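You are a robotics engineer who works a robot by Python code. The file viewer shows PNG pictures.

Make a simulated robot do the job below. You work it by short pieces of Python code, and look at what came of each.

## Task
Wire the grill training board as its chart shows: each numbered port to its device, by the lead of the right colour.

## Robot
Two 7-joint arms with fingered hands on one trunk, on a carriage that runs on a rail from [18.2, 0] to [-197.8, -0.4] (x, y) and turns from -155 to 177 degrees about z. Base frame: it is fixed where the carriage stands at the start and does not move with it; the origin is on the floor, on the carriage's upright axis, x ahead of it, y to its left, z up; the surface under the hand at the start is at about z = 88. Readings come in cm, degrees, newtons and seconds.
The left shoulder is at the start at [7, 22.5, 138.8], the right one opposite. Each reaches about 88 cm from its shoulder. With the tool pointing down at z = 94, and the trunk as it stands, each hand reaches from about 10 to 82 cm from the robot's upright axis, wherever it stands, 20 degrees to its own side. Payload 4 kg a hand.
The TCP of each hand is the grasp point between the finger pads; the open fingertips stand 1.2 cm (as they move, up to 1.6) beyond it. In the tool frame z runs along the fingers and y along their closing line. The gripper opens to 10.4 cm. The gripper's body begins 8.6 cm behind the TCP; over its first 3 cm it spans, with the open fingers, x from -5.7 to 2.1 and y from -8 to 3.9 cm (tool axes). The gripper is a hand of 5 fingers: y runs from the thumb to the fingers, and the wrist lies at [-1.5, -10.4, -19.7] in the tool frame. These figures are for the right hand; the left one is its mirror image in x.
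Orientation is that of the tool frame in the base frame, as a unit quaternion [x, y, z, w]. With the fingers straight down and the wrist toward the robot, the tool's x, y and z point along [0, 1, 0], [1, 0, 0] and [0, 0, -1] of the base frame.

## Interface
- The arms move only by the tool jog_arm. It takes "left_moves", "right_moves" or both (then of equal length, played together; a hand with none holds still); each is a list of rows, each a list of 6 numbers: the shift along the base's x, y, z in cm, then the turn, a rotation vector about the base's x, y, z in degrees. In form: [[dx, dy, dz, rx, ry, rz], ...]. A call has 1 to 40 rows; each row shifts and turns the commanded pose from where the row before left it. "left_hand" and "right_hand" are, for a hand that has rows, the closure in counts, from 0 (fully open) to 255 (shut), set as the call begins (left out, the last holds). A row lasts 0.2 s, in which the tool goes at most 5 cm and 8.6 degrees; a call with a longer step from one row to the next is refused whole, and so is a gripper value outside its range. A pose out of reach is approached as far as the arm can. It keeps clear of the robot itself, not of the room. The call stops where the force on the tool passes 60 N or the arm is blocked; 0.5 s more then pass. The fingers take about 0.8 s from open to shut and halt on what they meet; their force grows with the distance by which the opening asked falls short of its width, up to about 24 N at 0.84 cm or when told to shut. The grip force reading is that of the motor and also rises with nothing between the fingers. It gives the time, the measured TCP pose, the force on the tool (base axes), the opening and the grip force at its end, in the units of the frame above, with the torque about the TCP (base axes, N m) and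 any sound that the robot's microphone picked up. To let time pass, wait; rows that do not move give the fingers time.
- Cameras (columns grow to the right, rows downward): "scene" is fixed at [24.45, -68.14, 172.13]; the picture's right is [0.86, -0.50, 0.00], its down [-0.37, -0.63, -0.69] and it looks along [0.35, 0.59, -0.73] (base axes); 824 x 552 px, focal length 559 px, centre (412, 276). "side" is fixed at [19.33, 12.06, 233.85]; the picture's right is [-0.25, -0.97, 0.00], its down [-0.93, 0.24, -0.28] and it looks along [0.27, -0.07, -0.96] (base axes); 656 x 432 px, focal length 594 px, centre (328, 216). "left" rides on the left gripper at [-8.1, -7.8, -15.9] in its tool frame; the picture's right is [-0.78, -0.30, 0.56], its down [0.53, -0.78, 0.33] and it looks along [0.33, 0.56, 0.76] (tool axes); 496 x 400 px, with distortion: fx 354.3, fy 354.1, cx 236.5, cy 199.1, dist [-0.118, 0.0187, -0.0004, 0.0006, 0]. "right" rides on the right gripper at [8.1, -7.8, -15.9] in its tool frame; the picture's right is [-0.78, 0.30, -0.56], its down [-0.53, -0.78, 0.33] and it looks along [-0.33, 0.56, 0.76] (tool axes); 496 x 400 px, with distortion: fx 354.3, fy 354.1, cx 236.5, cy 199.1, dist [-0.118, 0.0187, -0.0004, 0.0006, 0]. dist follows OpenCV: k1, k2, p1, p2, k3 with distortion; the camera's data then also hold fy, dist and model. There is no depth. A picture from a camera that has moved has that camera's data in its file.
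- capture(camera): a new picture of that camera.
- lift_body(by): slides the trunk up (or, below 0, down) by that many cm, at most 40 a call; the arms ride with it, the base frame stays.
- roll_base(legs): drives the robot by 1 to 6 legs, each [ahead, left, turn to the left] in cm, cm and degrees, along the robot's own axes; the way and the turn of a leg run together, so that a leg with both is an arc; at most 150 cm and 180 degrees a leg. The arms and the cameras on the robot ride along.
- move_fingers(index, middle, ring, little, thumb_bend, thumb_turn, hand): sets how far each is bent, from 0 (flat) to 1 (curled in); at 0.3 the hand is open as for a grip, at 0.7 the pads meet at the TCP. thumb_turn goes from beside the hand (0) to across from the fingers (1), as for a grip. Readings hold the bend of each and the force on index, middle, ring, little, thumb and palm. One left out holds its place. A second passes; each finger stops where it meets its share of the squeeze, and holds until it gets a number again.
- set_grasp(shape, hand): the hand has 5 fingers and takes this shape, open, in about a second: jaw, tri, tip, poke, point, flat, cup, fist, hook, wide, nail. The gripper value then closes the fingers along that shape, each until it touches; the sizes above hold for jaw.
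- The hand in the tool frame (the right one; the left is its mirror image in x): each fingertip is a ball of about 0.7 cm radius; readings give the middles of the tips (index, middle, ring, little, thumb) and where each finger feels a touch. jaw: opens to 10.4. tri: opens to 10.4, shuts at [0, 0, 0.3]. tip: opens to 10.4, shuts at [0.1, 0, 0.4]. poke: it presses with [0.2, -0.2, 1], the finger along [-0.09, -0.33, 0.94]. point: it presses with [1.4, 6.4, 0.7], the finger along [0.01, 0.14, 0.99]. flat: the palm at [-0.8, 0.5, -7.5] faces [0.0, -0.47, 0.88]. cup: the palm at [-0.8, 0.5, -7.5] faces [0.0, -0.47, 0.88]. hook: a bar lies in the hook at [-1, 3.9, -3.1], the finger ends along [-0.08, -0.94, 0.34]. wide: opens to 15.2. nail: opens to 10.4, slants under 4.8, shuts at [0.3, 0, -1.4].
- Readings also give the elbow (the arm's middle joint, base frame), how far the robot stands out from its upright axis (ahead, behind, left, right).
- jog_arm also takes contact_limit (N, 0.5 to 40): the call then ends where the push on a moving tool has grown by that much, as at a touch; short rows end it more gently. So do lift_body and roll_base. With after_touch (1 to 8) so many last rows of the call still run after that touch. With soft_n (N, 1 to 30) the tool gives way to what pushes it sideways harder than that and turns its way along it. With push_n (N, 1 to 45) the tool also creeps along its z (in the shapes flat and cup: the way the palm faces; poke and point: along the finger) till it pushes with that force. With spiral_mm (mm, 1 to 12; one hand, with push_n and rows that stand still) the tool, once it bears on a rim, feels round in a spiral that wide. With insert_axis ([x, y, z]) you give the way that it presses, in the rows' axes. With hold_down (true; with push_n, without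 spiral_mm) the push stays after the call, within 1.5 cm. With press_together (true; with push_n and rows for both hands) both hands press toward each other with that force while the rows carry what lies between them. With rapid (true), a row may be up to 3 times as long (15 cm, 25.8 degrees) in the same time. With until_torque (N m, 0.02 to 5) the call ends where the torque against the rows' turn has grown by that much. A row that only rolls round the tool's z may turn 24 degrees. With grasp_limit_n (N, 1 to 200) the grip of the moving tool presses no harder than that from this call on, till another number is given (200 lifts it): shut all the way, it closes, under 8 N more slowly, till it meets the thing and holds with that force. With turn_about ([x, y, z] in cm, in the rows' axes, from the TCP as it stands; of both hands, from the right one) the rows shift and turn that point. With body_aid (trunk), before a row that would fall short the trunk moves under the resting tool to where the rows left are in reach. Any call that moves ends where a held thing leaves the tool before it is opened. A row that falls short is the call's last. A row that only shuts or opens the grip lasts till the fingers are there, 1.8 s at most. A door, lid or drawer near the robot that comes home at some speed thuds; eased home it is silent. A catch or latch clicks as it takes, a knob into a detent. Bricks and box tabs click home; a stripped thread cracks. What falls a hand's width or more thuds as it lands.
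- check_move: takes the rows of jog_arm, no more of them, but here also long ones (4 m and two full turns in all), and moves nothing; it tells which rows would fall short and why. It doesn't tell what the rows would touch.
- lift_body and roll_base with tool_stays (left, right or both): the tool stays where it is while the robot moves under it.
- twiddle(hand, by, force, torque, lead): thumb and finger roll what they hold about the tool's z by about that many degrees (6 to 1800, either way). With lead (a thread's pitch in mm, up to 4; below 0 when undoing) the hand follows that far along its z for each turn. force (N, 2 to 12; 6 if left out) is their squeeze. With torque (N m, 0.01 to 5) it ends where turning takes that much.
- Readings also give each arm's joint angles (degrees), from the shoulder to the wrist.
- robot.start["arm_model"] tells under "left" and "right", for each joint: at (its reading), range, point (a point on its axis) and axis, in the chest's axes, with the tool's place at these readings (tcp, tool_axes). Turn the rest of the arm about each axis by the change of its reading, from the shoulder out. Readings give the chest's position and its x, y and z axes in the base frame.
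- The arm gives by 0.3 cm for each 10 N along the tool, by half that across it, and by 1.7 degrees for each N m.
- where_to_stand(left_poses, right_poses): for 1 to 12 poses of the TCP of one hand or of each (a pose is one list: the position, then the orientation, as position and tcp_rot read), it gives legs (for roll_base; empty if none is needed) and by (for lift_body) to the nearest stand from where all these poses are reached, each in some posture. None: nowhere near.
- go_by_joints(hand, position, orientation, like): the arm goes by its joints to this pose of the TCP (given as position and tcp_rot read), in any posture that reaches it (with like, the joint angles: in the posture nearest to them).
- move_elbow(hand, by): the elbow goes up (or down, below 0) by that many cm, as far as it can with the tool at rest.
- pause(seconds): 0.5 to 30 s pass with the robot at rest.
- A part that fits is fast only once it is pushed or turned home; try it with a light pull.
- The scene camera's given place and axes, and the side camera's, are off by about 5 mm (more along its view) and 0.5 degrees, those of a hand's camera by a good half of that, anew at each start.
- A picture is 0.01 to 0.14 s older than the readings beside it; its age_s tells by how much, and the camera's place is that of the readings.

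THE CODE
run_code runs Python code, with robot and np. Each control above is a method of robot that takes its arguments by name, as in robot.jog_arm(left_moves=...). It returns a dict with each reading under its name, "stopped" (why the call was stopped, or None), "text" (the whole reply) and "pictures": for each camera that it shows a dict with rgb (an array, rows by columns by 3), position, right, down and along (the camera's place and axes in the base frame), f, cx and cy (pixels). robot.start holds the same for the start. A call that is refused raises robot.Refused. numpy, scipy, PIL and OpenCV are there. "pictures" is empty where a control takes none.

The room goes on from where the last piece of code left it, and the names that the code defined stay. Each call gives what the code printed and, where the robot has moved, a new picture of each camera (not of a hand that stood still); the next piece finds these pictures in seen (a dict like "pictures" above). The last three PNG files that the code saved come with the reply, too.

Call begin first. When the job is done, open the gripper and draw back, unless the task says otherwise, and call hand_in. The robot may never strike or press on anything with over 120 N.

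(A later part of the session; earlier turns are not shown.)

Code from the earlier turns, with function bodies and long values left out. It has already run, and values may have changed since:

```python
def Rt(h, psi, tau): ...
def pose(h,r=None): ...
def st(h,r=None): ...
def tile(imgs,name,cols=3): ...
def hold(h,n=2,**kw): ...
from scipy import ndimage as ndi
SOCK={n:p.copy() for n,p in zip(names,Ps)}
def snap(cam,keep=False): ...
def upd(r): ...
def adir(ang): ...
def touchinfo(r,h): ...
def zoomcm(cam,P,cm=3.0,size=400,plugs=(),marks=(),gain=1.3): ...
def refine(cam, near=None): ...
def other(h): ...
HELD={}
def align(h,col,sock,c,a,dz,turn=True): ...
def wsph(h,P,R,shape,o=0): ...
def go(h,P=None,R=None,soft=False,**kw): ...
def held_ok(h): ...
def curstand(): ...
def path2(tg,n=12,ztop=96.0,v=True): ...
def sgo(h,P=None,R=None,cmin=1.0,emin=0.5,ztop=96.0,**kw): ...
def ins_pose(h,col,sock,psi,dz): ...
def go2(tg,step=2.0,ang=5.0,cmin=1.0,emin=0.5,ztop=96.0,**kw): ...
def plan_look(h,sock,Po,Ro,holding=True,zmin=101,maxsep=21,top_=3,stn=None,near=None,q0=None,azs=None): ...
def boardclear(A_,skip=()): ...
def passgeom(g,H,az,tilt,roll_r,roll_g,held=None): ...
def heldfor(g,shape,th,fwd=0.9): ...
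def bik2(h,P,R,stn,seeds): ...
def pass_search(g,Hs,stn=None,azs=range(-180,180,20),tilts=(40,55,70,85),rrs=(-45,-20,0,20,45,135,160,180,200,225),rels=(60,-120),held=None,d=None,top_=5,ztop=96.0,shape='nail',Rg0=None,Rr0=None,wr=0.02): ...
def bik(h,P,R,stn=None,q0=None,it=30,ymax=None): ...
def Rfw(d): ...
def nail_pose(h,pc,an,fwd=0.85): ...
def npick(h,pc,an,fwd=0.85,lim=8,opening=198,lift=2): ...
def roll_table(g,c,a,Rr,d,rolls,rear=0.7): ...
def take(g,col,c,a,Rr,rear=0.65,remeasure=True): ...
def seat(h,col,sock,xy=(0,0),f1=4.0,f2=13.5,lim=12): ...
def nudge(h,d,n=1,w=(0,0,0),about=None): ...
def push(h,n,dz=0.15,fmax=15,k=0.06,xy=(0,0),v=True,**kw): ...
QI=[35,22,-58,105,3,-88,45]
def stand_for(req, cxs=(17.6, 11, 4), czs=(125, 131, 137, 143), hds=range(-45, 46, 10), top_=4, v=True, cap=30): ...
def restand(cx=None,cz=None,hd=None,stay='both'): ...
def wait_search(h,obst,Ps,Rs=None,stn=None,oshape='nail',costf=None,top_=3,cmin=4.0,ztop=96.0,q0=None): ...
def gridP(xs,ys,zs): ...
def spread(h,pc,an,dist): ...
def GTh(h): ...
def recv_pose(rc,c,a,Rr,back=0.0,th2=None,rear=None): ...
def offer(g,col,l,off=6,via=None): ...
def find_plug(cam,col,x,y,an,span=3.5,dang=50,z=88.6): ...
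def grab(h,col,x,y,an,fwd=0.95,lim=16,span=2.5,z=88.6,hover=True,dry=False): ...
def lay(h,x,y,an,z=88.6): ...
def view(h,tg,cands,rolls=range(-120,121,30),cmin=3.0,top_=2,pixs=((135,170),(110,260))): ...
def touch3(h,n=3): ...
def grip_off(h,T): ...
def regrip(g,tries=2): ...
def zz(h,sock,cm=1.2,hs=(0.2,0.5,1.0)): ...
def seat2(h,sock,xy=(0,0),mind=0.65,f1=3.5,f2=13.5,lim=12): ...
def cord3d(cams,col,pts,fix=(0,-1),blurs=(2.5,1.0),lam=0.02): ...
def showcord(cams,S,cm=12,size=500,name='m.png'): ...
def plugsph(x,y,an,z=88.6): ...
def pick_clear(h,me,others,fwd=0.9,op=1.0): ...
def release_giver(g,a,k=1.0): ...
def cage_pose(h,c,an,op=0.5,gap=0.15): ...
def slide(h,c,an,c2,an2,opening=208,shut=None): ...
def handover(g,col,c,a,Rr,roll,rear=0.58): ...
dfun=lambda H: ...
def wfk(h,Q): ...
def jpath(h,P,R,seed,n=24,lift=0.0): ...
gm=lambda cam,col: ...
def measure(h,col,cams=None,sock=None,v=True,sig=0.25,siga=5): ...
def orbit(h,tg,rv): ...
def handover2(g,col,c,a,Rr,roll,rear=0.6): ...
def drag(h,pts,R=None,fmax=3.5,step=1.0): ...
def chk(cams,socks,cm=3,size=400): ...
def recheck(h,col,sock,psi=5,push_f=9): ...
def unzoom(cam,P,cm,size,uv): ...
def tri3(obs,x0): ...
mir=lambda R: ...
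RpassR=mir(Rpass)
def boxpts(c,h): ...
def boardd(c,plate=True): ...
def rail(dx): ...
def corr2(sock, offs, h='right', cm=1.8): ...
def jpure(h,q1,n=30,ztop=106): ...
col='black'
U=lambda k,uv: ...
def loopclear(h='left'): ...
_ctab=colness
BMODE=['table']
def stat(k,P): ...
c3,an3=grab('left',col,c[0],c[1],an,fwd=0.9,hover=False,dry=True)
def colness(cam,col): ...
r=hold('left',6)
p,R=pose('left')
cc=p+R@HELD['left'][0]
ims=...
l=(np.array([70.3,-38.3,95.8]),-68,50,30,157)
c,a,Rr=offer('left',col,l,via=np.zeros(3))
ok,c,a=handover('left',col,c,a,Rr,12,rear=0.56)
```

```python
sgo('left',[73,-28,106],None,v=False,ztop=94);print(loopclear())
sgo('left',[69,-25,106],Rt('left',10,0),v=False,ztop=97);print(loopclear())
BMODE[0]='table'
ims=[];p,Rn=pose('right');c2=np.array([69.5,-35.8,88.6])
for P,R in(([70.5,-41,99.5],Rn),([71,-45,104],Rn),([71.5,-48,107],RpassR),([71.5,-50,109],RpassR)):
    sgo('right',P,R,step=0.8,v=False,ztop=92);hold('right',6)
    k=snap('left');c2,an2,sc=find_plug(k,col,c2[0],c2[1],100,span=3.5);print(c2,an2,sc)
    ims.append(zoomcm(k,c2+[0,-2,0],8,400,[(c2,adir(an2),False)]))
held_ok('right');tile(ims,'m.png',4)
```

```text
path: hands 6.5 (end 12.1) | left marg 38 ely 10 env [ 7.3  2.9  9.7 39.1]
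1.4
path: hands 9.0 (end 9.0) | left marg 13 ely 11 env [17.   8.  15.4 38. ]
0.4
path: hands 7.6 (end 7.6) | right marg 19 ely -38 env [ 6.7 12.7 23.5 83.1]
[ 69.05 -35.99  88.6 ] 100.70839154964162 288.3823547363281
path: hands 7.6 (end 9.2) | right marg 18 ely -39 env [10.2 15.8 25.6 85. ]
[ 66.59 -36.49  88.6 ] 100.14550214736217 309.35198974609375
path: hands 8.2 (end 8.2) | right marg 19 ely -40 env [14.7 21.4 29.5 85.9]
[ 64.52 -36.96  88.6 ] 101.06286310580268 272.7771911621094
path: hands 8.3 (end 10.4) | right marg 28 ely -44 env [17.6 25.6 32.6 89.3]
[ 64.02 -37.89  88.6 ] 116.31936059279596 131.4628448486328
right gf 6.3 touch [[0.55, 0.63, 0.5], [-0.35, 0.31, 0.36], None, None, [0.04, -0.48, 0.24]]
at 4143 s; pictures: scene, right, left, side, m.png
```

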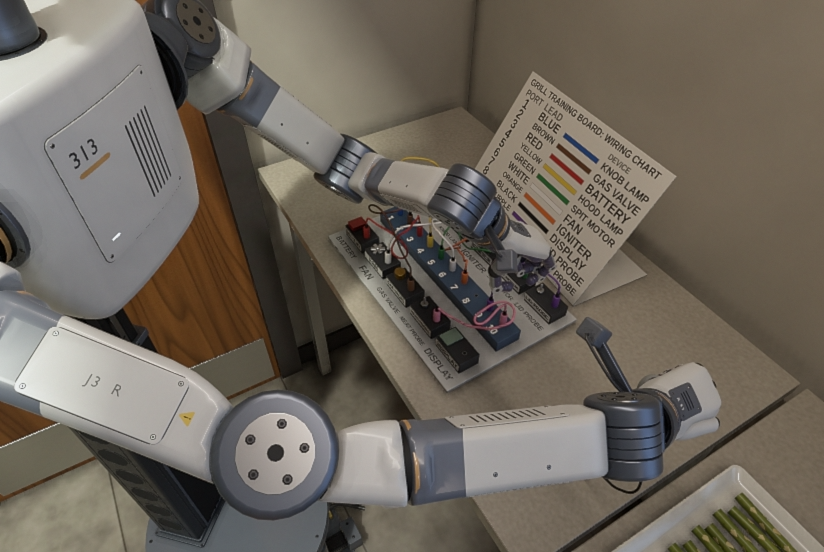

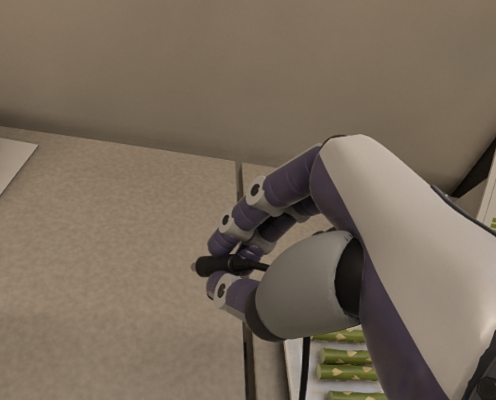

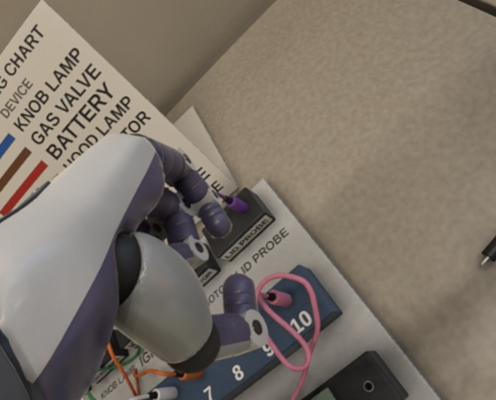

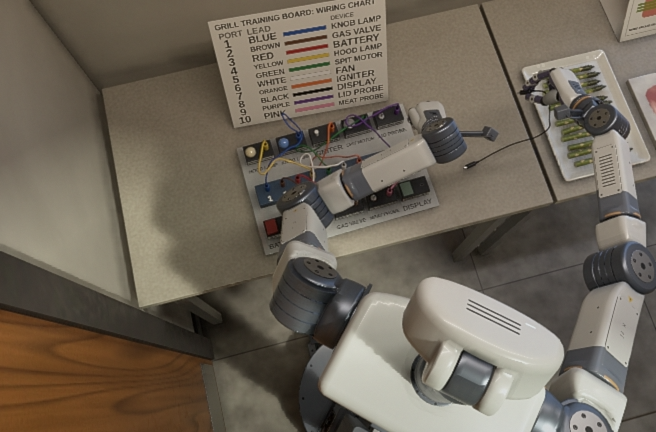

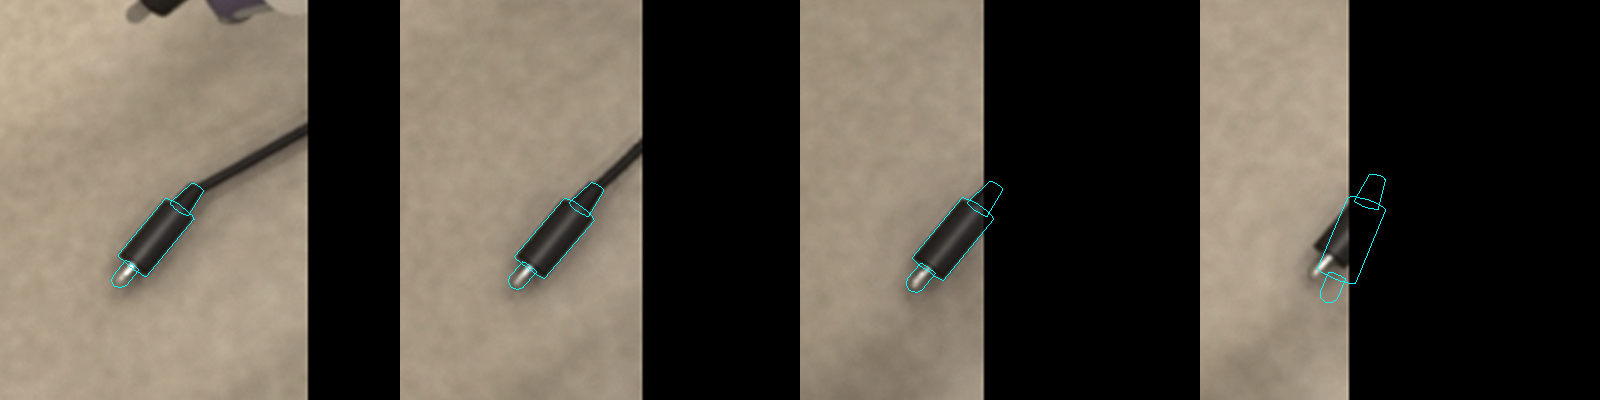

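```python
k=snap('side');c2,an2,sc=find_plug(k,col,64.5,-38.3,103,span=2);print(c2,an2,sc)
print(pick_clear('left',(c2[0],c2[1],an2),[]))
P,R=nail_pose('left',c2,an2,0.88)
for stn in[(13.4,139.4,-43),(11,139.4,-41),(11,139.4,-38),(9,139.4,-38)]:
    Ps=[P,P+[0,1,6.5],P+[2,4,12]];o_=bik('left',Ps,[R]*3,stn,[36,12,-40,85,0,-95,80]);print(stn,o_['marg'].round(),o_['q'][1].round(),o_['el'][1].round(),bik('right',[pose('right')[0]],[RpassR],stn)['marg'].round())
_=path2({'left':(P+[1.5,4,12],R)},ztop=98)
tile([zoomcm(k,c2+[2,-5,0],12,500,[(c2,adir(an2),False)])],'m.png')
```

```text
[ 64.12 -38.26  88.6 ] 101.2512029944642 178.3500213623047
([], [('plate', 5.86), ('disp', 6.95)])
(13.4, 139.4, -43) [18. 20. 12.] [ 39.  -0. -47.  64. -10. -95.  93.] [ 49.  -5. 114.] [29.]
(11, 139.4, -41) [16. 21. 15.] [ 42.  -2. -48.  57.  -8. -91.  92.] [ 47.  -5. 115.] [22.]
(11, 139.4, -38) [11. 18. 17.] [ 45.  -5. -51.  53.  -7. -89.  92.] [ 47.  -5. 116.] [32.]
(9, 139.4, -38) [ 9. 18. 19.] [ 47.  -5. -50.  49.  -6. -87.  91.] [ 46.  -6. 117.] [15.]
path: hands 5.2 (end 5.4) | left marg 11 ely 8 env [12.   5.7 23.  41.5]
at 4143 s; pictures: m.png
```

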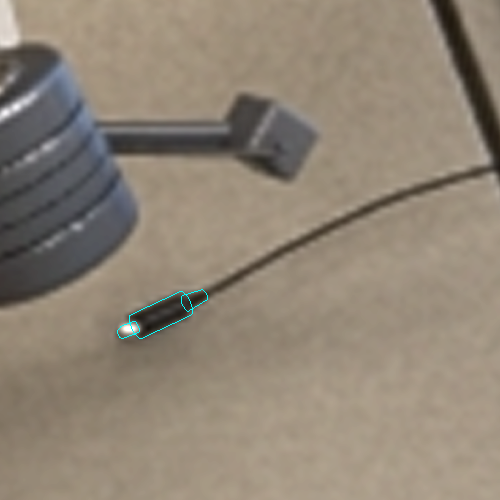

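```python
go2({'left':(P+[1.5,4,12],R)},ztop=98);print(loopclear())
c3,an3=grab('left',col,c2[0],c2[1],an2,fwd=0.88,dry=True);hold('left',10)
c4,an4=grab('left',col,c3[0],c3[1],an3,fwd=0.88,hover=False,dry=True);st('left')
```

```text
path: hands 5.2 (end 5.4) | left marg 11 ely 8 env [12.   5.7 23.  41.5]
left p [ 65.43 -33.06  99.22] z [-0.  0. -1.] y [ 0.98  0.2  -0.  ] F [0.4, -0.5, 0.0] w 2.33 gf 0.0 q [36.5, 3.3, -40.0, 77.6, -12.6, -103.6, 84.2] elb [50.05, -2.35, 112.69] stop: None
5.2
path: hands 5.5 (end 6.8) | left marg 12 ely -3 env [ 6.5  7.4 24.3 48.2]
plug [ 64.15 -38.25  88.6 ] 101.5 290 [('plate', 5.87), ('disp', 6.97)]
NOT PICKED
plug [ 64.14 -38.27  88.6 ] 101.5 300 [('plate', 5.88), ('disp', 6.98)]
NOT PICKED
left p [ 63.81 -36.01  93.68] z [-0.   -0.01 -1.  ] y [ 0.98  0.19 -0.  ] F [-0.4, -0.7, 1.3] w 2.33 gf 0.0 q [36.9, -1.7, -42.5, 64.7, -14.1, -94.9, 90.2] elb [48.15, -4.87, 112.76] stop: None
at 4148 s; pictures: scene, left, side, m.png
```

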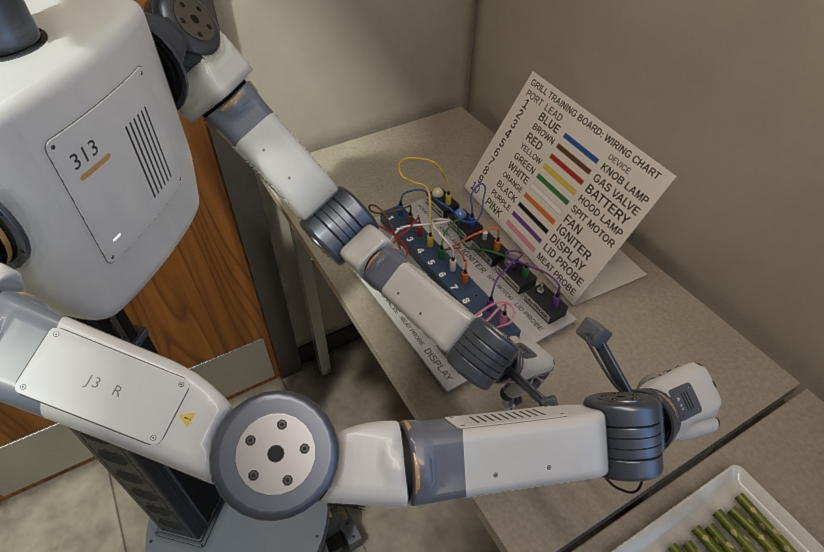

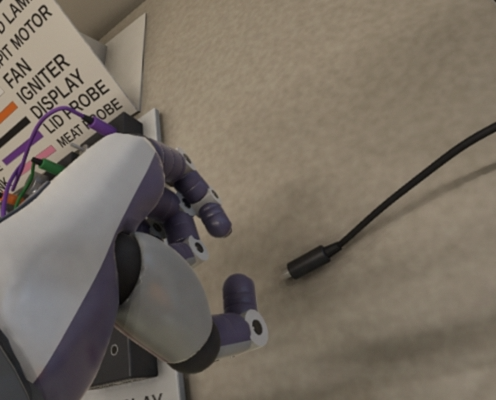

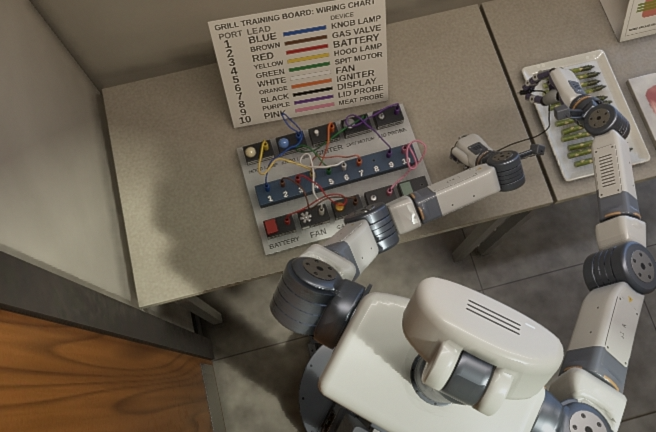

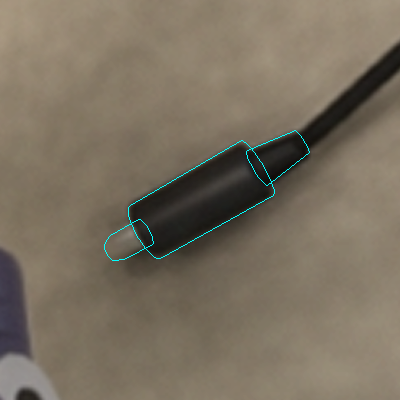

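```python
c2,an2=grab('left',col,c4[0],c4[1],an4,fwd=0.88,hover=False)
r=hold('left',6);print(touchinfo(r,'left'));p,R=pose('left')
tile([zoomcm(snap('left'),p+R@np.array([-1.2,-0.35,-1.27]),3,400,[(p+R@np.array([-1.2,-0.35,-1.27]),R@HELD['left'][1],False)],gain=1.8)],'k.png')
```

```text
plug [ 64.13 -38.27  88.6 ] 101.5 297 [('plate', 5.88), ('disp', 6.98)]
low [-0.04  0.03  0.43] {'left_mean force': [-0.07, -0.01, -0.42], 'left_finger forces': [0.0, 0.1, 0.1, 0.0, 0.0, 0.0]}
down [ 0.11 -0.13 -0.01] {'left_mean force': [-0.13, 0.22, 1.08], 'left_finger forces': [2.9, 0.0, 0.1, 0.0, 0.3, 0.0], 'left_touch': [[-0.65, 1.46, -0.69], None, None, None, None]}
shut [ 0.11 -0.13 -0.04] 0.81 4.6 {'left_mean force': [0.86, 0.15, 3.19], 'left_finger forces': [8.9, 0.1, 0.0, 0.1, 6.3, 0.0], 'left_touch': [[-0.49, 0.54, -1.18], None, None, None, [-0.29, -0.99, -1.44]]}
lifted 0.39 15.7 {'left_mean force': [0.19, 0.1, -0.31], 'left_finger forces': [16.4, 0.1, 0.0, 0.0, 15.9, 0.0], 'left_touch': [[-0.32, 0.31, -1.18], None, None, None, [-0.24, -0.9, -1.35]]} (array([-1.  , -0.18, -1.33]), array([1., 0., 0.]))
{'left_mean force': [-0.07, -0.18, 0.03], 'left_finger forces': [16.4, 0.1, 0.1, 0.1, 15.9, 0.1], 'left_touch': [[-0.33, 0.28, -1.24], None, None, None, [-0.29, -0.91, -1.43]]}
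at 4159 s; pictures: scene, left, side, m.png, k.png
```

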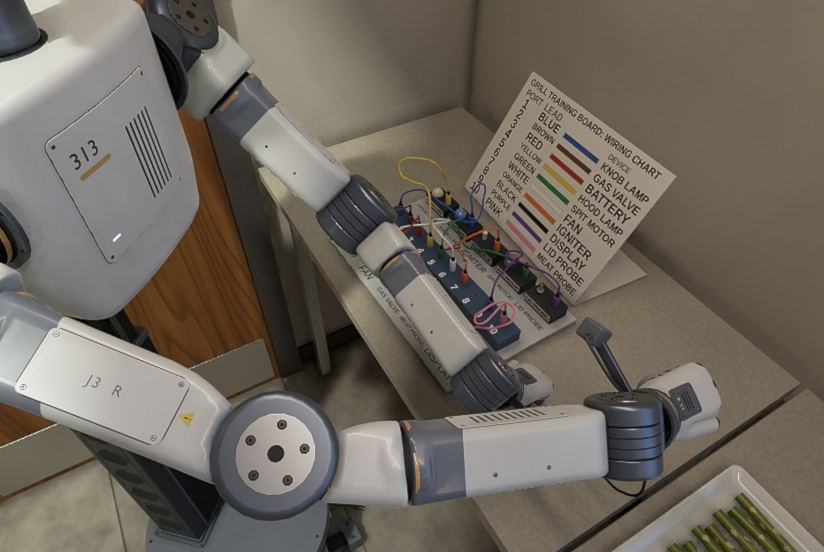

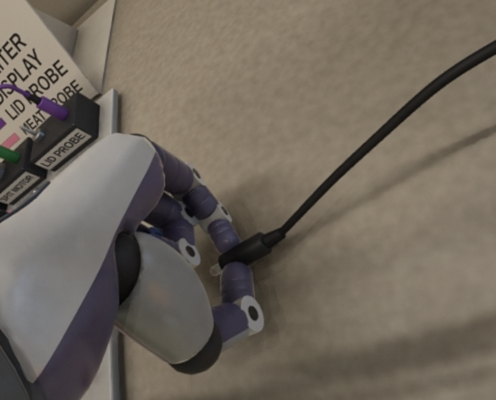

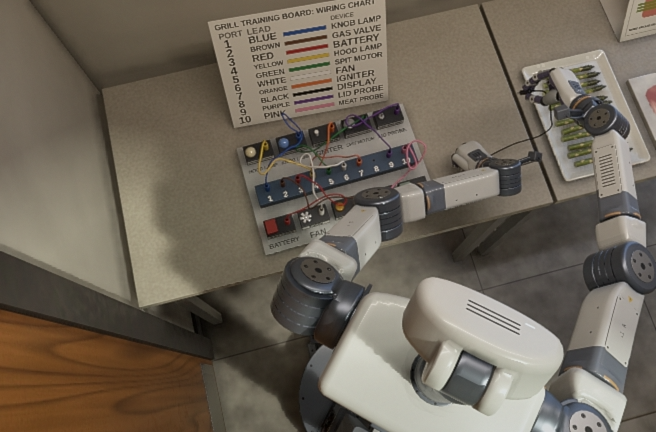

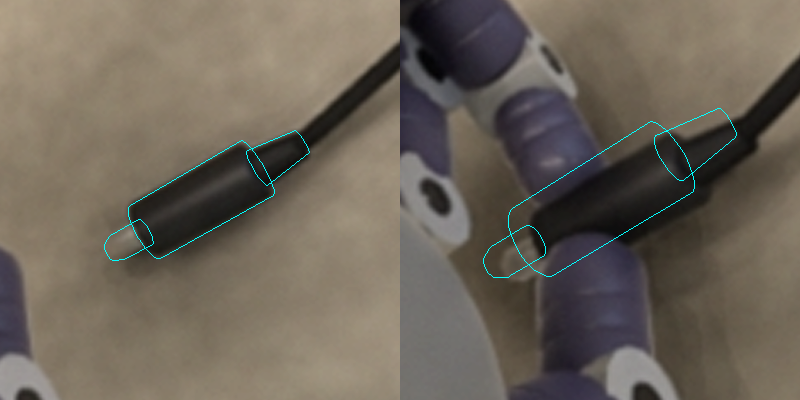

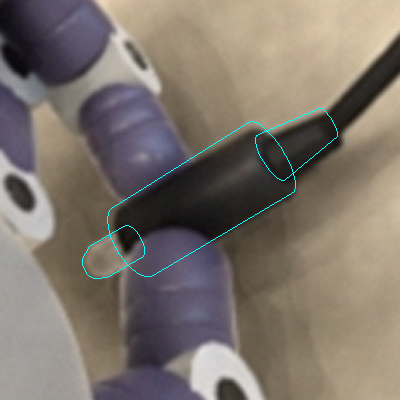

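```python
HELD['left']=(np.array([-1.2,-0.4,-1.27]),np.array([1.,0,0]));BMODE[0]='hand'
go2({'left':([66.5,-37.5,98],Rt('left',0,0)),'right':([71.5,-50,114],None)},step=1.2,ztop=93);print(loopclear())
go2({'left':([68,-35,108],Rt('left',12,0)),'right':([68,-47.5,118],None)},step=1.5,ztop=93);print(loopclear())
held_ok('right');held_ok('left')
upd(robot.lift_body(by=3));rail(-19);print(curstand());st('left');st('right')
for sock in('disp','p8'):
    for psi in(-30,-20,-10,0,10,20,30):
        P,R=ins_pose('right',col,sock,psi,-0.9);print(sock,psi,[boardclear(wsph('right',P,R,'tri',o),skip=[sock,'strip' if sock=='p8' else '']) for o in(0.3,1.0)])
cs=[snap('side'),snap('scene')]
tile([zoomcm(k,np.array([67,-19,94.]),12,640,gain=1.2) for k in cs],'m.png',2)
```

```text
path: hands 6.4 (end 6.4) | left marg 22 ely -4 env [ 1.4  6.4 23.1 52.9] | right marg 29 ely -44 env [19.8 27.9 34.6 89.8]
left p [ 66.43 -37.32  98.09] z [-0.01  0.   -1.  ] y [ 1.    0.   -0.01] F [0.1, -0.7, -0.4] w 0.34 gf 16.3 q [48.5, 8.1, -58.4, 68.6, 6.6, -92.6, 88.5] elb [55.15, -3.55, 117.43] stop: None
right p [ 71.6  -50.03 114.12] z [ 0.35  0.37 -0.86] y [ 0.93 -0.27  0.26] F [0.2, 0.1, -0.1] w 0.33 gf 6.4 q [73.0, 8.8, -70.5, 39.3, 101.7, -37.0, -11.1] elb [24.56, -45.77, 129.97] stop: None
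6.5
path: hands 3.9 (end 3.9) | left marg 18 ely 0 env [10.7 11.5 25.  48.9] | right marg 32 ely -46 env [24.8 30.9 36.3 91.7]
left p [ 67.99 -34.88 107.96] z [ 0. -0. -1.] y [ 0.98 -0.21  0.  ] F [0.2, -0.4, -1.2] w 0.35 gf 16.0 q [52.6, 18.0, -54.9, 86.9, 14.7, -98.5, 75.2] elb [59.51, -0.03, 120.26] stop: None
right p [ 68.19 -47.48 117.91] z [ 0.35  0.38 -0.86] y [ 0.93 -0.27  0.26] F [-0.5, -0.1, -0.4] w 0.33 gf 5.5 q [76.6, 20.3, -78.8, 62.5, 93.4, -33.6, 10.8] elb [19.29, -49.88, 131.91] stop: None
7.4
right gf 6.3 touch [[0.64, 0.56, 0.51], [-0.43, 0.4, 0.36], None, None, [0.14, -0.49, 0.3]]
left gf 16.0 touch [[-0.26, 0.29, -1.2], None, None, None, [-0.27, -0.86, -1.27]]
(np.float64(-5.84), np.float64(142.01), np.float64(-43.20490096656544))
left p [ 48.9  -35.08 111.17] z [ 0.01 -0.   -1.  ] y [ 0.98 -0.21  0.01] F [0.5, -0.8, 0.0] w 0.35 gf 15.8 q [53.0, 18.1, -55.4, 86.9, 15.1, -98.4, 75.5] elb [40.46, -0.17, 123.18] stop: None
right p [ 48.89 -47.5  121.01] z [ 0.35  0.37 -0.86] y [ 0.93 -0.28  0.26] F [-0.6, -0.4, -1.0] w 0.33 gf 6.1 q [77.0, 20.4, -79.4, 62.5, 94.0, -33.4, 10.7] elb [0.66, -50.08, 135.18] stop: None
disp -30 [[('disp_f', 1.15), ('strip', 3.48)], [('disp_f', 1.11), ('strip', 3.12)]]
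disp -20 [[('disp_f', 1.36), ('strip', 3.51)], [('disp_f', 1.42), ('strip', 3.11)]]
disp -10 [[('disp_f', 1.27), ('strip', 3.6)], [('disp_f', 1.65), ('strip', 3.16)]]
disp 0 [[('disp_f', 1.05), ('strip', 3.75)], [('disp_f', 1.33), ('strip', 3.28)]]
disp 10 [[('disp_f', 0.85), ('plate', 3.81)], [('disp_f', 1.02), ('strip', 3.47)]]
disp 20 [[('disp_f', 0.68), ('plate', 3.81)], [('disp_f', 0.73), ('strip', 3.53)]]
disp 30 [[('disp_f', 0.54), ('plate', 3.81)], [('disp_f', 0.49), ('strip', 3.51)]]
p8 -30 [[('p7_p', 1.04), ('p9_p', 1.34)], [('p7_p', 1.18), ('p9_p', 1.19)]]
p8 -20 [[('p7_p', 1.48), ('p9_p', 1.51)], [('p9_p', 1.52), ('p7_p', 1.71)]]
p8 -10 [[('p9_p', 1.72), ('p7_p', 1.93)], [('p9_p', 1.87), ('p7_p', 2.24)]]
p8 0 [[('p9_p', 1.95), ('p7_p', 2.05)], [('p9_p', 2.23), ('p7_p', 2.43)]]
p8 10 [[('p7_p', 1.61), ('p9_p', 2.2)], [('p7_p', 1.94), ('p9_p', 2.59)]]
p8 20 [[('p7_p', 1.15), ('p9_p', 2.35)], [('p7_p', 1.41), ('p9_p', 2.47)]]
p8 30 [[('p7_p', 0.72), ('p9_p', 2.09)], [('p7_p', 0.87), ('p9_p', 2.09)]]
at 4168 s; pictures: scene, right, left, side, m.png
```

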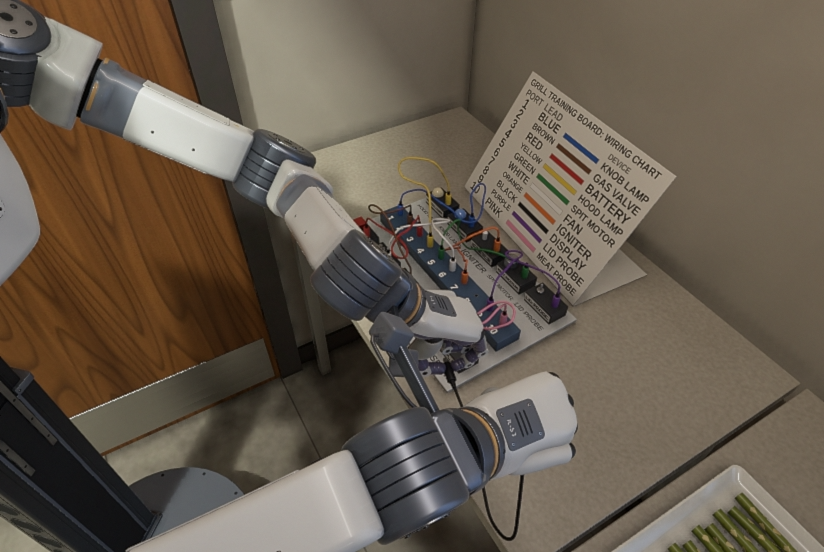

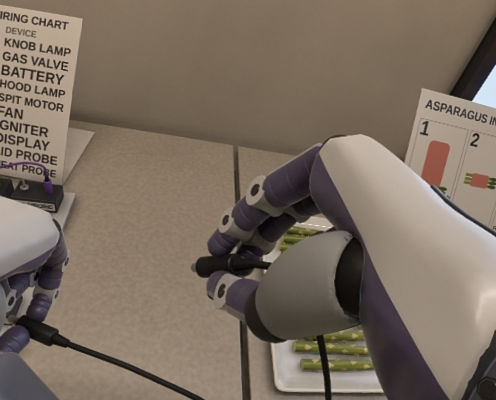

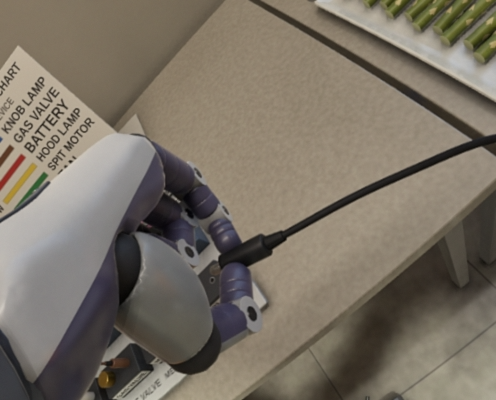

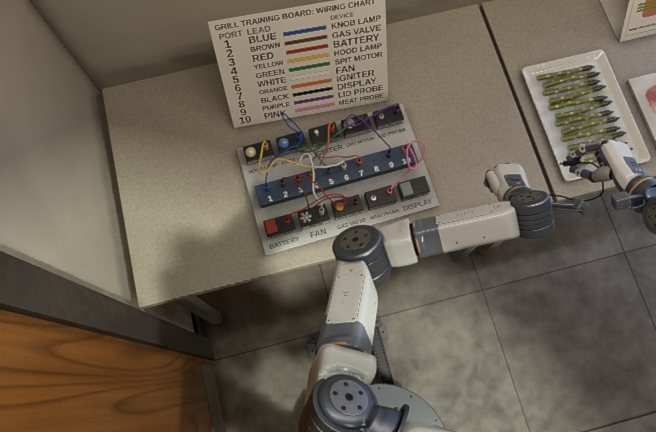

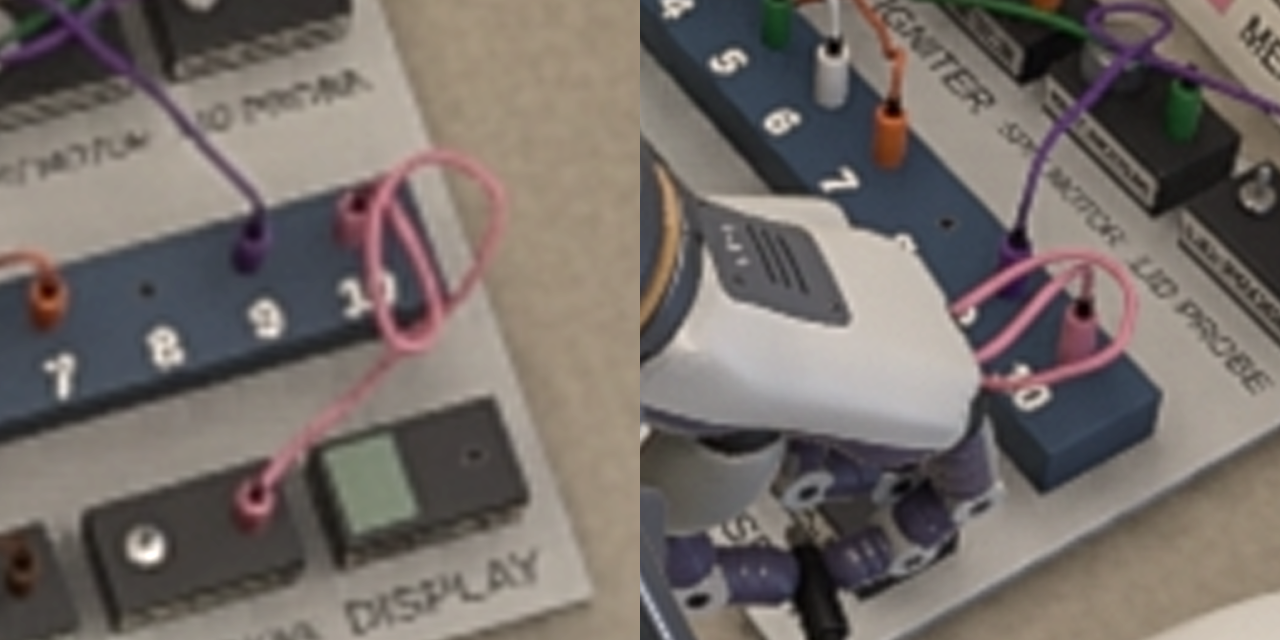

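```python
P,R=ins_pose('right',col,'disp',-12,3)
stand_for([('right',P,R),('right',P+[0,0,8],R)],cxs=(4,0,-4,-8),czs=(139,142),hds=range(-30,16,5),cap=45)
OD={}
for stn in[(-4,142,-8),(-4,142,-14),(0,142,-10)]:
    o=plan_look('left','disp',P,R,stn=stn,top_=0,azs=range(-225,-139,10),maxsep=20,zmin=98,q0=QI);OD[stn]=o
    print(stn,bik('right',P,R,stn,QI)['marg'])
    for x in o[:9]: print('%.1f'%x[0],x[1].round(1),x[3],'sin %.2f occ %.1f env %.1f clr %.1f'%x[4:8],'cord',(-x[2][:,0]).round(2),x[8].round(),bik('left',x[1],x[2],stn,x[8])['el'][0].round())
```

```text
[ -8. 142.  -5.] [36. 37.]
[ -8. 142.   0.] [44. 34.]
[ -4. 142. -10.] [35. 34.]
[ -8. 139.   5.] [39. 34.]
(-4, 142, -8) [35.61]
4.1 [ 53.1 -16.3  98.6] (28, -175, 12, -30) sin 0.90 occ 3.6 env 3.7 clr 3.5 cord [-0.2  -0.98 -0.06] [ 26.  -1. -74.  59. -85. -65. 114.] [ 21.  17. 112.]
4.3 [ 49.2 -16.   99.4] (32, -175, 12, -30) sin 0.90 occ 3.6 env 7.5 clr 5.6 cord [-0.2  -0.98 -0.06] [ 22.   2. -75.  68. -85. -67. 109.] [ 19.  19. 111.]
4.5 [ 50.6 -13.5  98.5] (32, -165, 12, -30) sin 0.85 occ 3.6 env 5.9 clr 6.4 cord [-0.34 -0.94  0.07] [ 19.   8. -68.  70. -95. -55. 125.] [ 18.  23. 110.]
4.6 [ 50.6 -16.  101.5] (32, -165, 12, 0) sin 0.85 occ 3.6 env 7.1 clr 3.5 cord [-0.41 -0.81 -0.42] [ 27.  12. -76.  80. -78. -49.  86.] [ 22.  24. 112.]
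4.6 [ 51.1 -13.3  98.8] (32, -165, 20, 0) sin 0.79 occ 3.2 env 5.1 clr 3.8 cord [-0.42 -0.85 -0.33] [ 28.  13. -73.  87. -44. -54.  65.] [ 23.  25. 113.]
4.6 [ 45.  -14.9  98.6] (36, -175, 12, 0) sin 0.90 occ 3.6 env 10.6 clr 5.4 cord [-0.23 -0.87 -0.44] [ 24.   5. -81.  83. -59. -73.  69.] [ 20.  20. 111.]
4.7 [ 51.5 -13.8 100.3] (32, -165, 20, -30) sin 0.79 occ 3.2 env 6.0 clr 4.0 cord [-0.33 -0.94  0.08] [ 18.   9. -64.  80. -80. -48. 109.] [ 18.  24. 110.]
4.7 [ 45.3 -15.6 100.3] (36, -175, 12, -30) sin 0.90 occ 3.6 env 11.3 clr 6.0 cord [-0.2  -0.98 -0.06] [ 18.   4. -77.  75. -85. -70. 104.] [ 17.  20. 110.]
4.8 [ 52.4 -12.6  99.7] (32, -155, 12, 30) sin 0.80 occ 3.7 env 4.7 clr 3.2 cord [-0.49 -0.56 -0.67] [ 33.  18. -79.  87. -50. -44.  53.] [ 25.  27. 114.]
(-4, 142, -14) [27.33]
3.8 [ 53.1 -16.3  98.6] (28, -175, 12, -30) sin 0.90 occ 3.6 env 3.7 clr 3.5 cord [-0.2  -0.98 -0.06] [ 24.   5. -70.  65. -84. -67. 112.] [ 22.  18. 111.]
4.3 [ 49.2 -16.   99.4] (32, -175, 12, -30) sin 0.90 occ 3.6 env 7.5 clr 5.6 cord [-0.2  -0.98 -0.06] [ 20.   7. -72.  73. -84. -70. 107.] [ 20.  19. 110.]
4.5 [ 52.6 -16.8  98.6] (28, -185, 28, -60) sin 0.85 occ 2.7 env 3.9 clr 3.5 cord [ 0.13 -0.95  0.28] [ 23.  -4. -63.  66. -67. -77. 115.] [ 21.  13. 111.]
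4.5 [ 48.3 -18.8 100.3] (32, -185, 12, -30) sin 0.94 occ 3.7 env 8.6 clr 3.9 cord [-0.05 -0.98 -0.2 ] [ 23.  -2. -75.  66. -78. -80.  95.] [ 20.  14. 111.]
4.5 [ 50.6 -13.5  98.5] (32, -165, 12, -30) sin 0.85 occ 3.6 env 5.9 clr 6.4 cord [-0.34 -0.94  0.07] [ 16.  13. -65.  75. -93. -58. 123.] [ 20.  23. 110.]
4.6 [ 50.6 -16.  101.5] (32, -165, 12, 0) sin 0.85 occ 3.6 env 7.1 clr 3.5 cord [-0.41 -0.81 -0.42] [ 25.  18. -74.  85. -77. -53.  85.] [ 24.  25. 112.]
4.6 [ 51.1 -13.3  98.8] (32, -165, 20, 0) sin 0.79 occ 3.2 env 5.1 clr 3.8 cord [-0.42 -0.85 -0.33] [ 26.  18. -70.  92. -44. -58.  66.] [ 25.  25. 113.]
4.6 [ 45.  -14.9  98.6] (36, -175, 12, 0) sin 0.90 occ 3.6 env 10.6 clr 5.3 cord [-0.23 -0.87 -0.44] [ 22.  10. -77.  87. -59. -76.  69.] [ 21.  21. 110.]
4.7 [ 49.9 -15.   99.5] (32, -175, 28, -60) sin 0.79 occ 2.6 env 6.5 clr 3.7 cord [ 0.03 -0.92  0.4 ] [ 15.   4. -60.  80. -70. -70. 117.] [ 18.  18. 109.]
(0, 142, -10) [37.69]
3.8 [ 53.1 -16.3  98.6] (28, -175, 12, -30) sin 0.90 occ 3.6 env 3.7 clr 3.5 cord [-0.2  -0.98 -0.06] [ 21.   3. -74.  67. -85. -69. 110.] [ 23.  18. 110.]
4.3 [ 49.2 -16.   99.4] (32, -175, 12, -30) sin 0.90 occ 3.6 env 7.5 clr 5.6 cord [-0.2  -0.98 -0.06] [ 18.   4. -76.  74. -86. -72. 105.] [ 21.  20. 110.]
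4.5 [ 50.6 -13.5  98.5] (32, -165, 12, -30) sin 0.85 occ 3.6 env 5.9 clr 6.4 cord [-0.34 -0.94  0.07] [ 15.  11. -70.  77. -94. -60. 121.] [ 21.  24. 110.]
4.6 [ 50.6 -16.  101.5] (32, -165, 12, 0) sin 0.85 occ 3.6 env 7.1 clr 3.5 cord [-0.41 -0.81 -0.42] [ 24.  15. -79.  87. -77. -55.  83.] [ 25.  25. 112.]
4.6 [ 51.1 -13.3  98.8] (32, -165, 20, 0) sin 0.79 occ 3.2 env 5.1 clr 3.8 cord [-0.42 -0.85 -0.33] [ 25.  15. -74.  94. -46. -60.  65.] [ 26.  25. 112.]
4.6 [ 45.  -14.9  98.6] (36, -175, 12, 0) sin 0.90 occ 3.6 env 10.6 clr 5.5 cord [-0.23 -0.87 -0.44] [ 20.   6. -81.  88. -62. -77.  67.] [ 21.  21. 110.]
4.7 [ 51.5 -13.8 100.3] (32, -165, 20, -30) sin 0.79 occ 3.2 env 6.0 clr 4.0 cord [-0.33 -0.94  0.08] [ 15.  12. -66.  86. -80. -54. 106.] [ 21.  25. 110.]
4.7 [ 45.3 -15.6 100.3] (36, -175, 12, -30) sin 0.90 occ 3.6 env 11.3 clr 6.1 cord [-0.2  -0.98 -0.06] [ 14.   6. -78.  80. -87. -74. 102.] [ 19.  21. 109.]
4.7 [ 52.6 -16.8  98.6] (28, -185, 28, -60) sin 0.85 occ 2.7 env 3.9 clr 3.0 cord [ 0.13 -0.95  0.28] [ 20.  -6. -68.  67. -69. -79. 114.] [ 22.  13. 111.]
at 4168 s; pictures: none, as the robot has not moved
```

```python
Lk=OD[(-4,142,-8)][1]
upd(robot.roll_base(legs=[[0,0,14]]));held_ok('right');held_ok('left')
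upd(robot.move_elbow(hand='left',by=-8));st('left');st('right');print(loopclear())
go2({'left':([48,-19,108],Lk[2]),'right':([57,-33,116],None)},step=1.5,ang=4)
restand(cx=-4,cz=142,hd=-18)
go2({'left':([48,-17,105],Lk[2]),'right':(P+[-2,-5,14],R)},step=1.5,ang=4)
restand(cx=-4,cz=142,hd=-8)
go2({'left':(Lk[1]+[0,0,1.2],Lk[2]),'right':(P+[-1,-1,6.5],R)},step=1.5,ang=4)
held_ok('right');held_ok('left')
c,a,tip,ims=measure('right',col,['right','left'],'disp');tile(ims,'m.png')
```

```text
right gf 6.3 touch [[0.38, 0.5, 0.5], [-0.55, 0.33, 0.3], None, None, [0.0, -0.6, 0.37]]
left gf 16.1 touch [[-0.26, 0.16, -1.19], None, None, None, [-0.3, -0.81, -1.3]]
left p [ 55.83 -20.85 110.94] z [ 0. -0. -1.] y [1.   0.03 0.  ] F [-0.6, 0.0, -0.5] w 0.31 gf 15.8 q [35.5, -4.6, -20.3, 86.8, -20.5, -97.0, 45.0] elb [28.12, 2.88, 115.6] stop: None
right p [ 59.07 -32.81 120.87] z [ 0.25  0.45 -0.86] y [ 0.97 -0.04  0.26] F [-0.6, -0.1, -0.5] w 0.27 gf 5.7 q [77.0, 20.4, -79.4, 62.5, 94.0, -33.4, 10.7] elb [12.56, -47.33, 135.37] stop: None
18.9
path: hands 4.1 (end 14.9) | left marg 18 ely 18 env [19.2 14.9 37.1 27. ] | right marg 43 ely -47 env [26.7 20.  40.  82.7]
left p [ 48.06 -18.84 108.11] z [ 0.87 -0.14 -0.47] y [ 0.45 -0.15  0.88] F [-0.3, 0.6, -0.3] w 0.29 gf 16.3 q [17.4, 18.4, -61.9, 95.8, -75.6, -77.6, 90.3] elb [24.81, 19.1, 111.02] stop: None
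right p [ 56.9  -32.98 116.17] z [ 0.25  0.45 -0.86] y [ 0.97 -0.04  0.26] F [0.1, 0.4, 0.0] w 0.27 gf 5.9 q [72.1, 23.2, -80.1, 66.2, 91.6, -29.4, 10.6] elb [10.76, -48.16, 132.37] stop: None
stand [ -4.2 142.  -18.2] elbows [22.56, 18.96, 110.7] [11.57, -52.2, 133.47]
path: hands 12.5 (end 12.5) | left marg 32 ely 20 env [17.7 13.1 43.7 25.4] | right marg 39 ely -41 env [22.7 14.9 34.4 68.1]
left p [ 48.14 -17.01 105.01] z [ 0.87 -0.14 -0.47] y [ 0.45 -0.15  0.88] F [-0.7, -0.2, 0.4] w 0.28 gf 16.0 q [19.0, 11.4, -68.5, 86.8, -79.5, -72.3, 95.6] elb [21.89, 20.26, 110.46] stop: None
right p [ 58.97 -28.43 112.05] z [-0.06 -0.28 -0.96] y [ 0.98 -0.21 -0.  ] F [-0.6, -0.1, -0.4] w 0.36 gf 4.1 q [80.9, 16.0, -94.2, 73.2, 43.3, -72.2, 56.0] elb [24.36, -40.89, 136.92] stop: None
stand [ -4.2 142.3  -8.5] elbows [19.08, 19.36, 110.81] [26.31, -43.26, 137.27]
path: hands 9.4 (end 9.4) | left marg 26 ely 20 env [10.8  9.8 40.5 25.9] | right marg 40 ely -39 env [15.2  7.2 29.6 64.1]
left p [ 49.09 -16.06 100.56] z [ 0.87 -0.14 -0.47] y [ 0.45 -0.15  0.88] F [0.0, -0.4, -0.4] w 0.25 gf 15.4 q [22.0, 2.9, -74.1, 70.6, -83.9, -67.3, 106.3] elb [18.8, 19.01, 110.79] stop: None
right p [ 59.92 -24.29 104.54] z [-0.06 -0.29 -0.96] y [ 0.98 -0.21  0.  ] F [-0.4, 0.1, -0.5] w 0.37 gf 4.2 q [74.7, 22.4, -97.7, 75.0, 37.3, -70.8, 66.3] elb [28.33, -39.11, 133.26] stop: None
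right gf 4.0 touch [[0.54, 0.61, 0.52], [-0.52, 0.52, 0.26], None, None, [-0.02, -0.4, 0.31]]
left gf 16.0 touch [[-0.26, 0.26, -1.08], None, None, None, [-0.35, -0.87, -1.29]]
meas tip [ 59.98 -24.78 101.28] axis [-0.03 -0.1  -0.99] ('off', array([-1.14, -1.31,  9.28])) [[6.5, 8.1, 2.0], [8.0, 3.7, 0.3]] nref [2, 0] tool [0.09 0.14 1.04] [ 0.19 -0.01  0.98] pinch [0.01 0.17 0.3 ] gf 4.4
at 4191 s; pictures: scene, right, left, side, m.png
```

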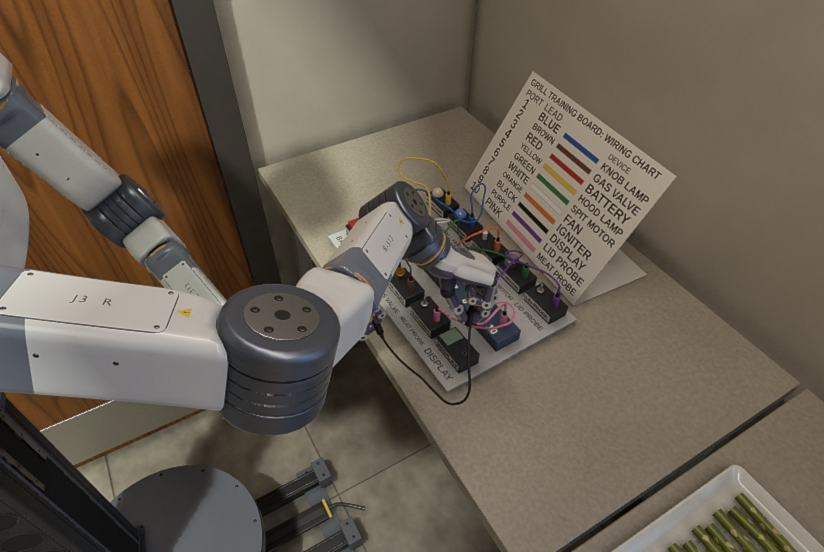

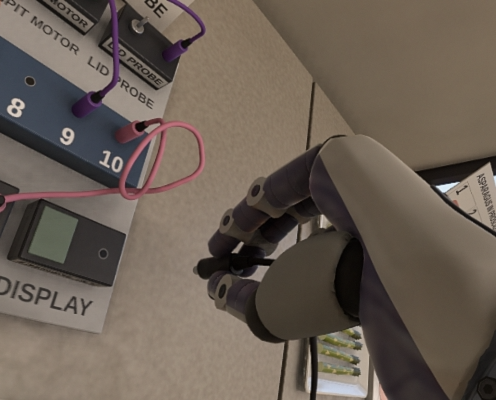

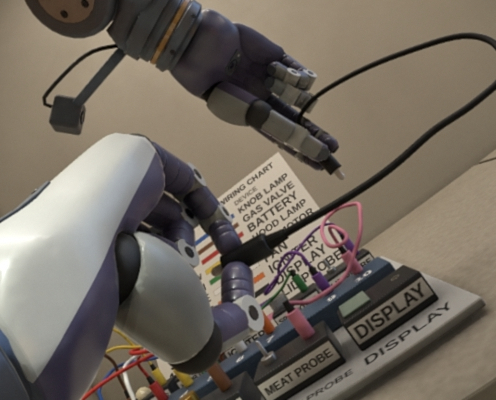

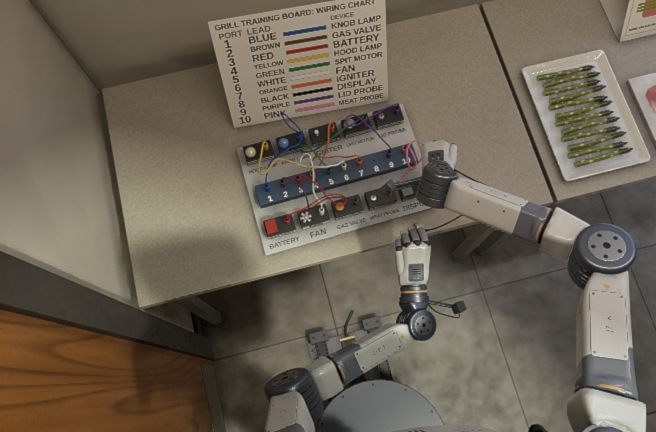

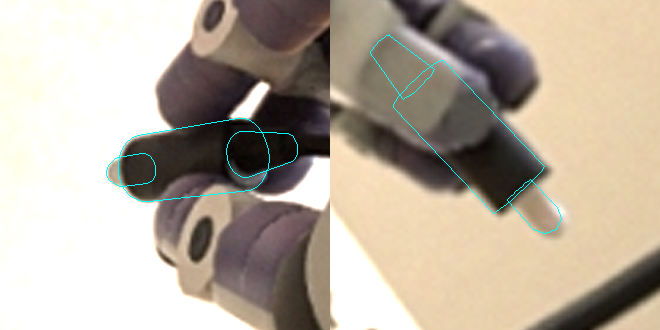

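```python
p,Rn=pose('right')
go('right',p+[0,0.6,-4.0],Rn,step=0.8,contact_limit=3,v=False)
c,a,tip,ims0=measure('right',col,['right','left'],'disp',sig=0.15,siga=3)
align('right',col,'disp',c,a,3.5)
c,a,tip,ims1=measure('right',col,['right','left'],'disp',sig=0.15,siga=3)
align('right',col,'disp',c,a,1.4)
c,a,tip,ims=measure('right',col,['right','left'],'disp',sig=0.12,siga=2.5)
print(touchinfo(hold('right',2),'right'));held_ok('left')
def zzg(h,sock,cm=1.8,hs=(0.2,0.5,1,1.5,2,2.5),gam=0.55):
    out=[]
    for n in (h,other(h)):
        k=refine(snap(n));k=dict(k);k['rgb']=(255*(k['rgb']/255.)**gam).astype(np.uint8)
        out.append(zoomcm(k,SOCK[sock]+[0,0,0.4],cm,400,[],[SOCK[sock]+[0,0,t] for t in (0,)+tuple(hs)],gain=1.35))
    return out
tile(ims1+ims+zzg('right','disp',2.5),'m.png',2)
```

```text
meas tip [ 60.12 -24.3   97.23] axis [-0.   -0.1  -0.99] ('off', array([-1.  , -0.83,  5.23])) [[8.2, 8.9, 1.6], [6.6, 3.0, 0.5]] nref [2, 0] tool [0.19 0.1  1.06] [0.19 0.02 0.98] pinch [0.07 0.22 0.25] gf 4.1
meas tip [ 61.09 -23.45  95.49] axis [ 0.   -0.02 -1.  ] ('off', array([-0.03,  0.01,  3.49])) [[6.8, 8.7, 1.4], [7.0, 2.6, 0.3]] nref [2, 0] tool [0.15 0.11 0.99] [0.18 0.03 0.98] pinch [0.08 0.2  0.29] gf 4.1
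meas tip [ 61.19 -23.51  93.4 ] axis [ 0.02 -0.01 -1.  ] ('off', array([ 0.07, -0.04,  1.4 ])) [[7.9, 4.4, 1.9], [6.4, 3.7, 0.2]] nref [2, 0] tool [0.15 0.12 0.94] [0.17 0.04 0.98] pinch [0.08 0.19 0.3 ] gf 4.3
{'right_mean force': [0.09, 0.13, 0.3], 'right_finger forces': [3.9, 2.4, 0.0, 0.0, 4.3, 0.1], 'right_touch': [[0.64, 0.55, 0.54], [-0.58, 0.49, 0.36], None, None, [0.04, -0.43, 0.29]]}
left gf 16.3 touch [[-0.36, 0.28, -1.14], None, None, None, [-0.32, -0.92, -1.3]]
at 4200 s; pictures: scene, right, side, m.png
```

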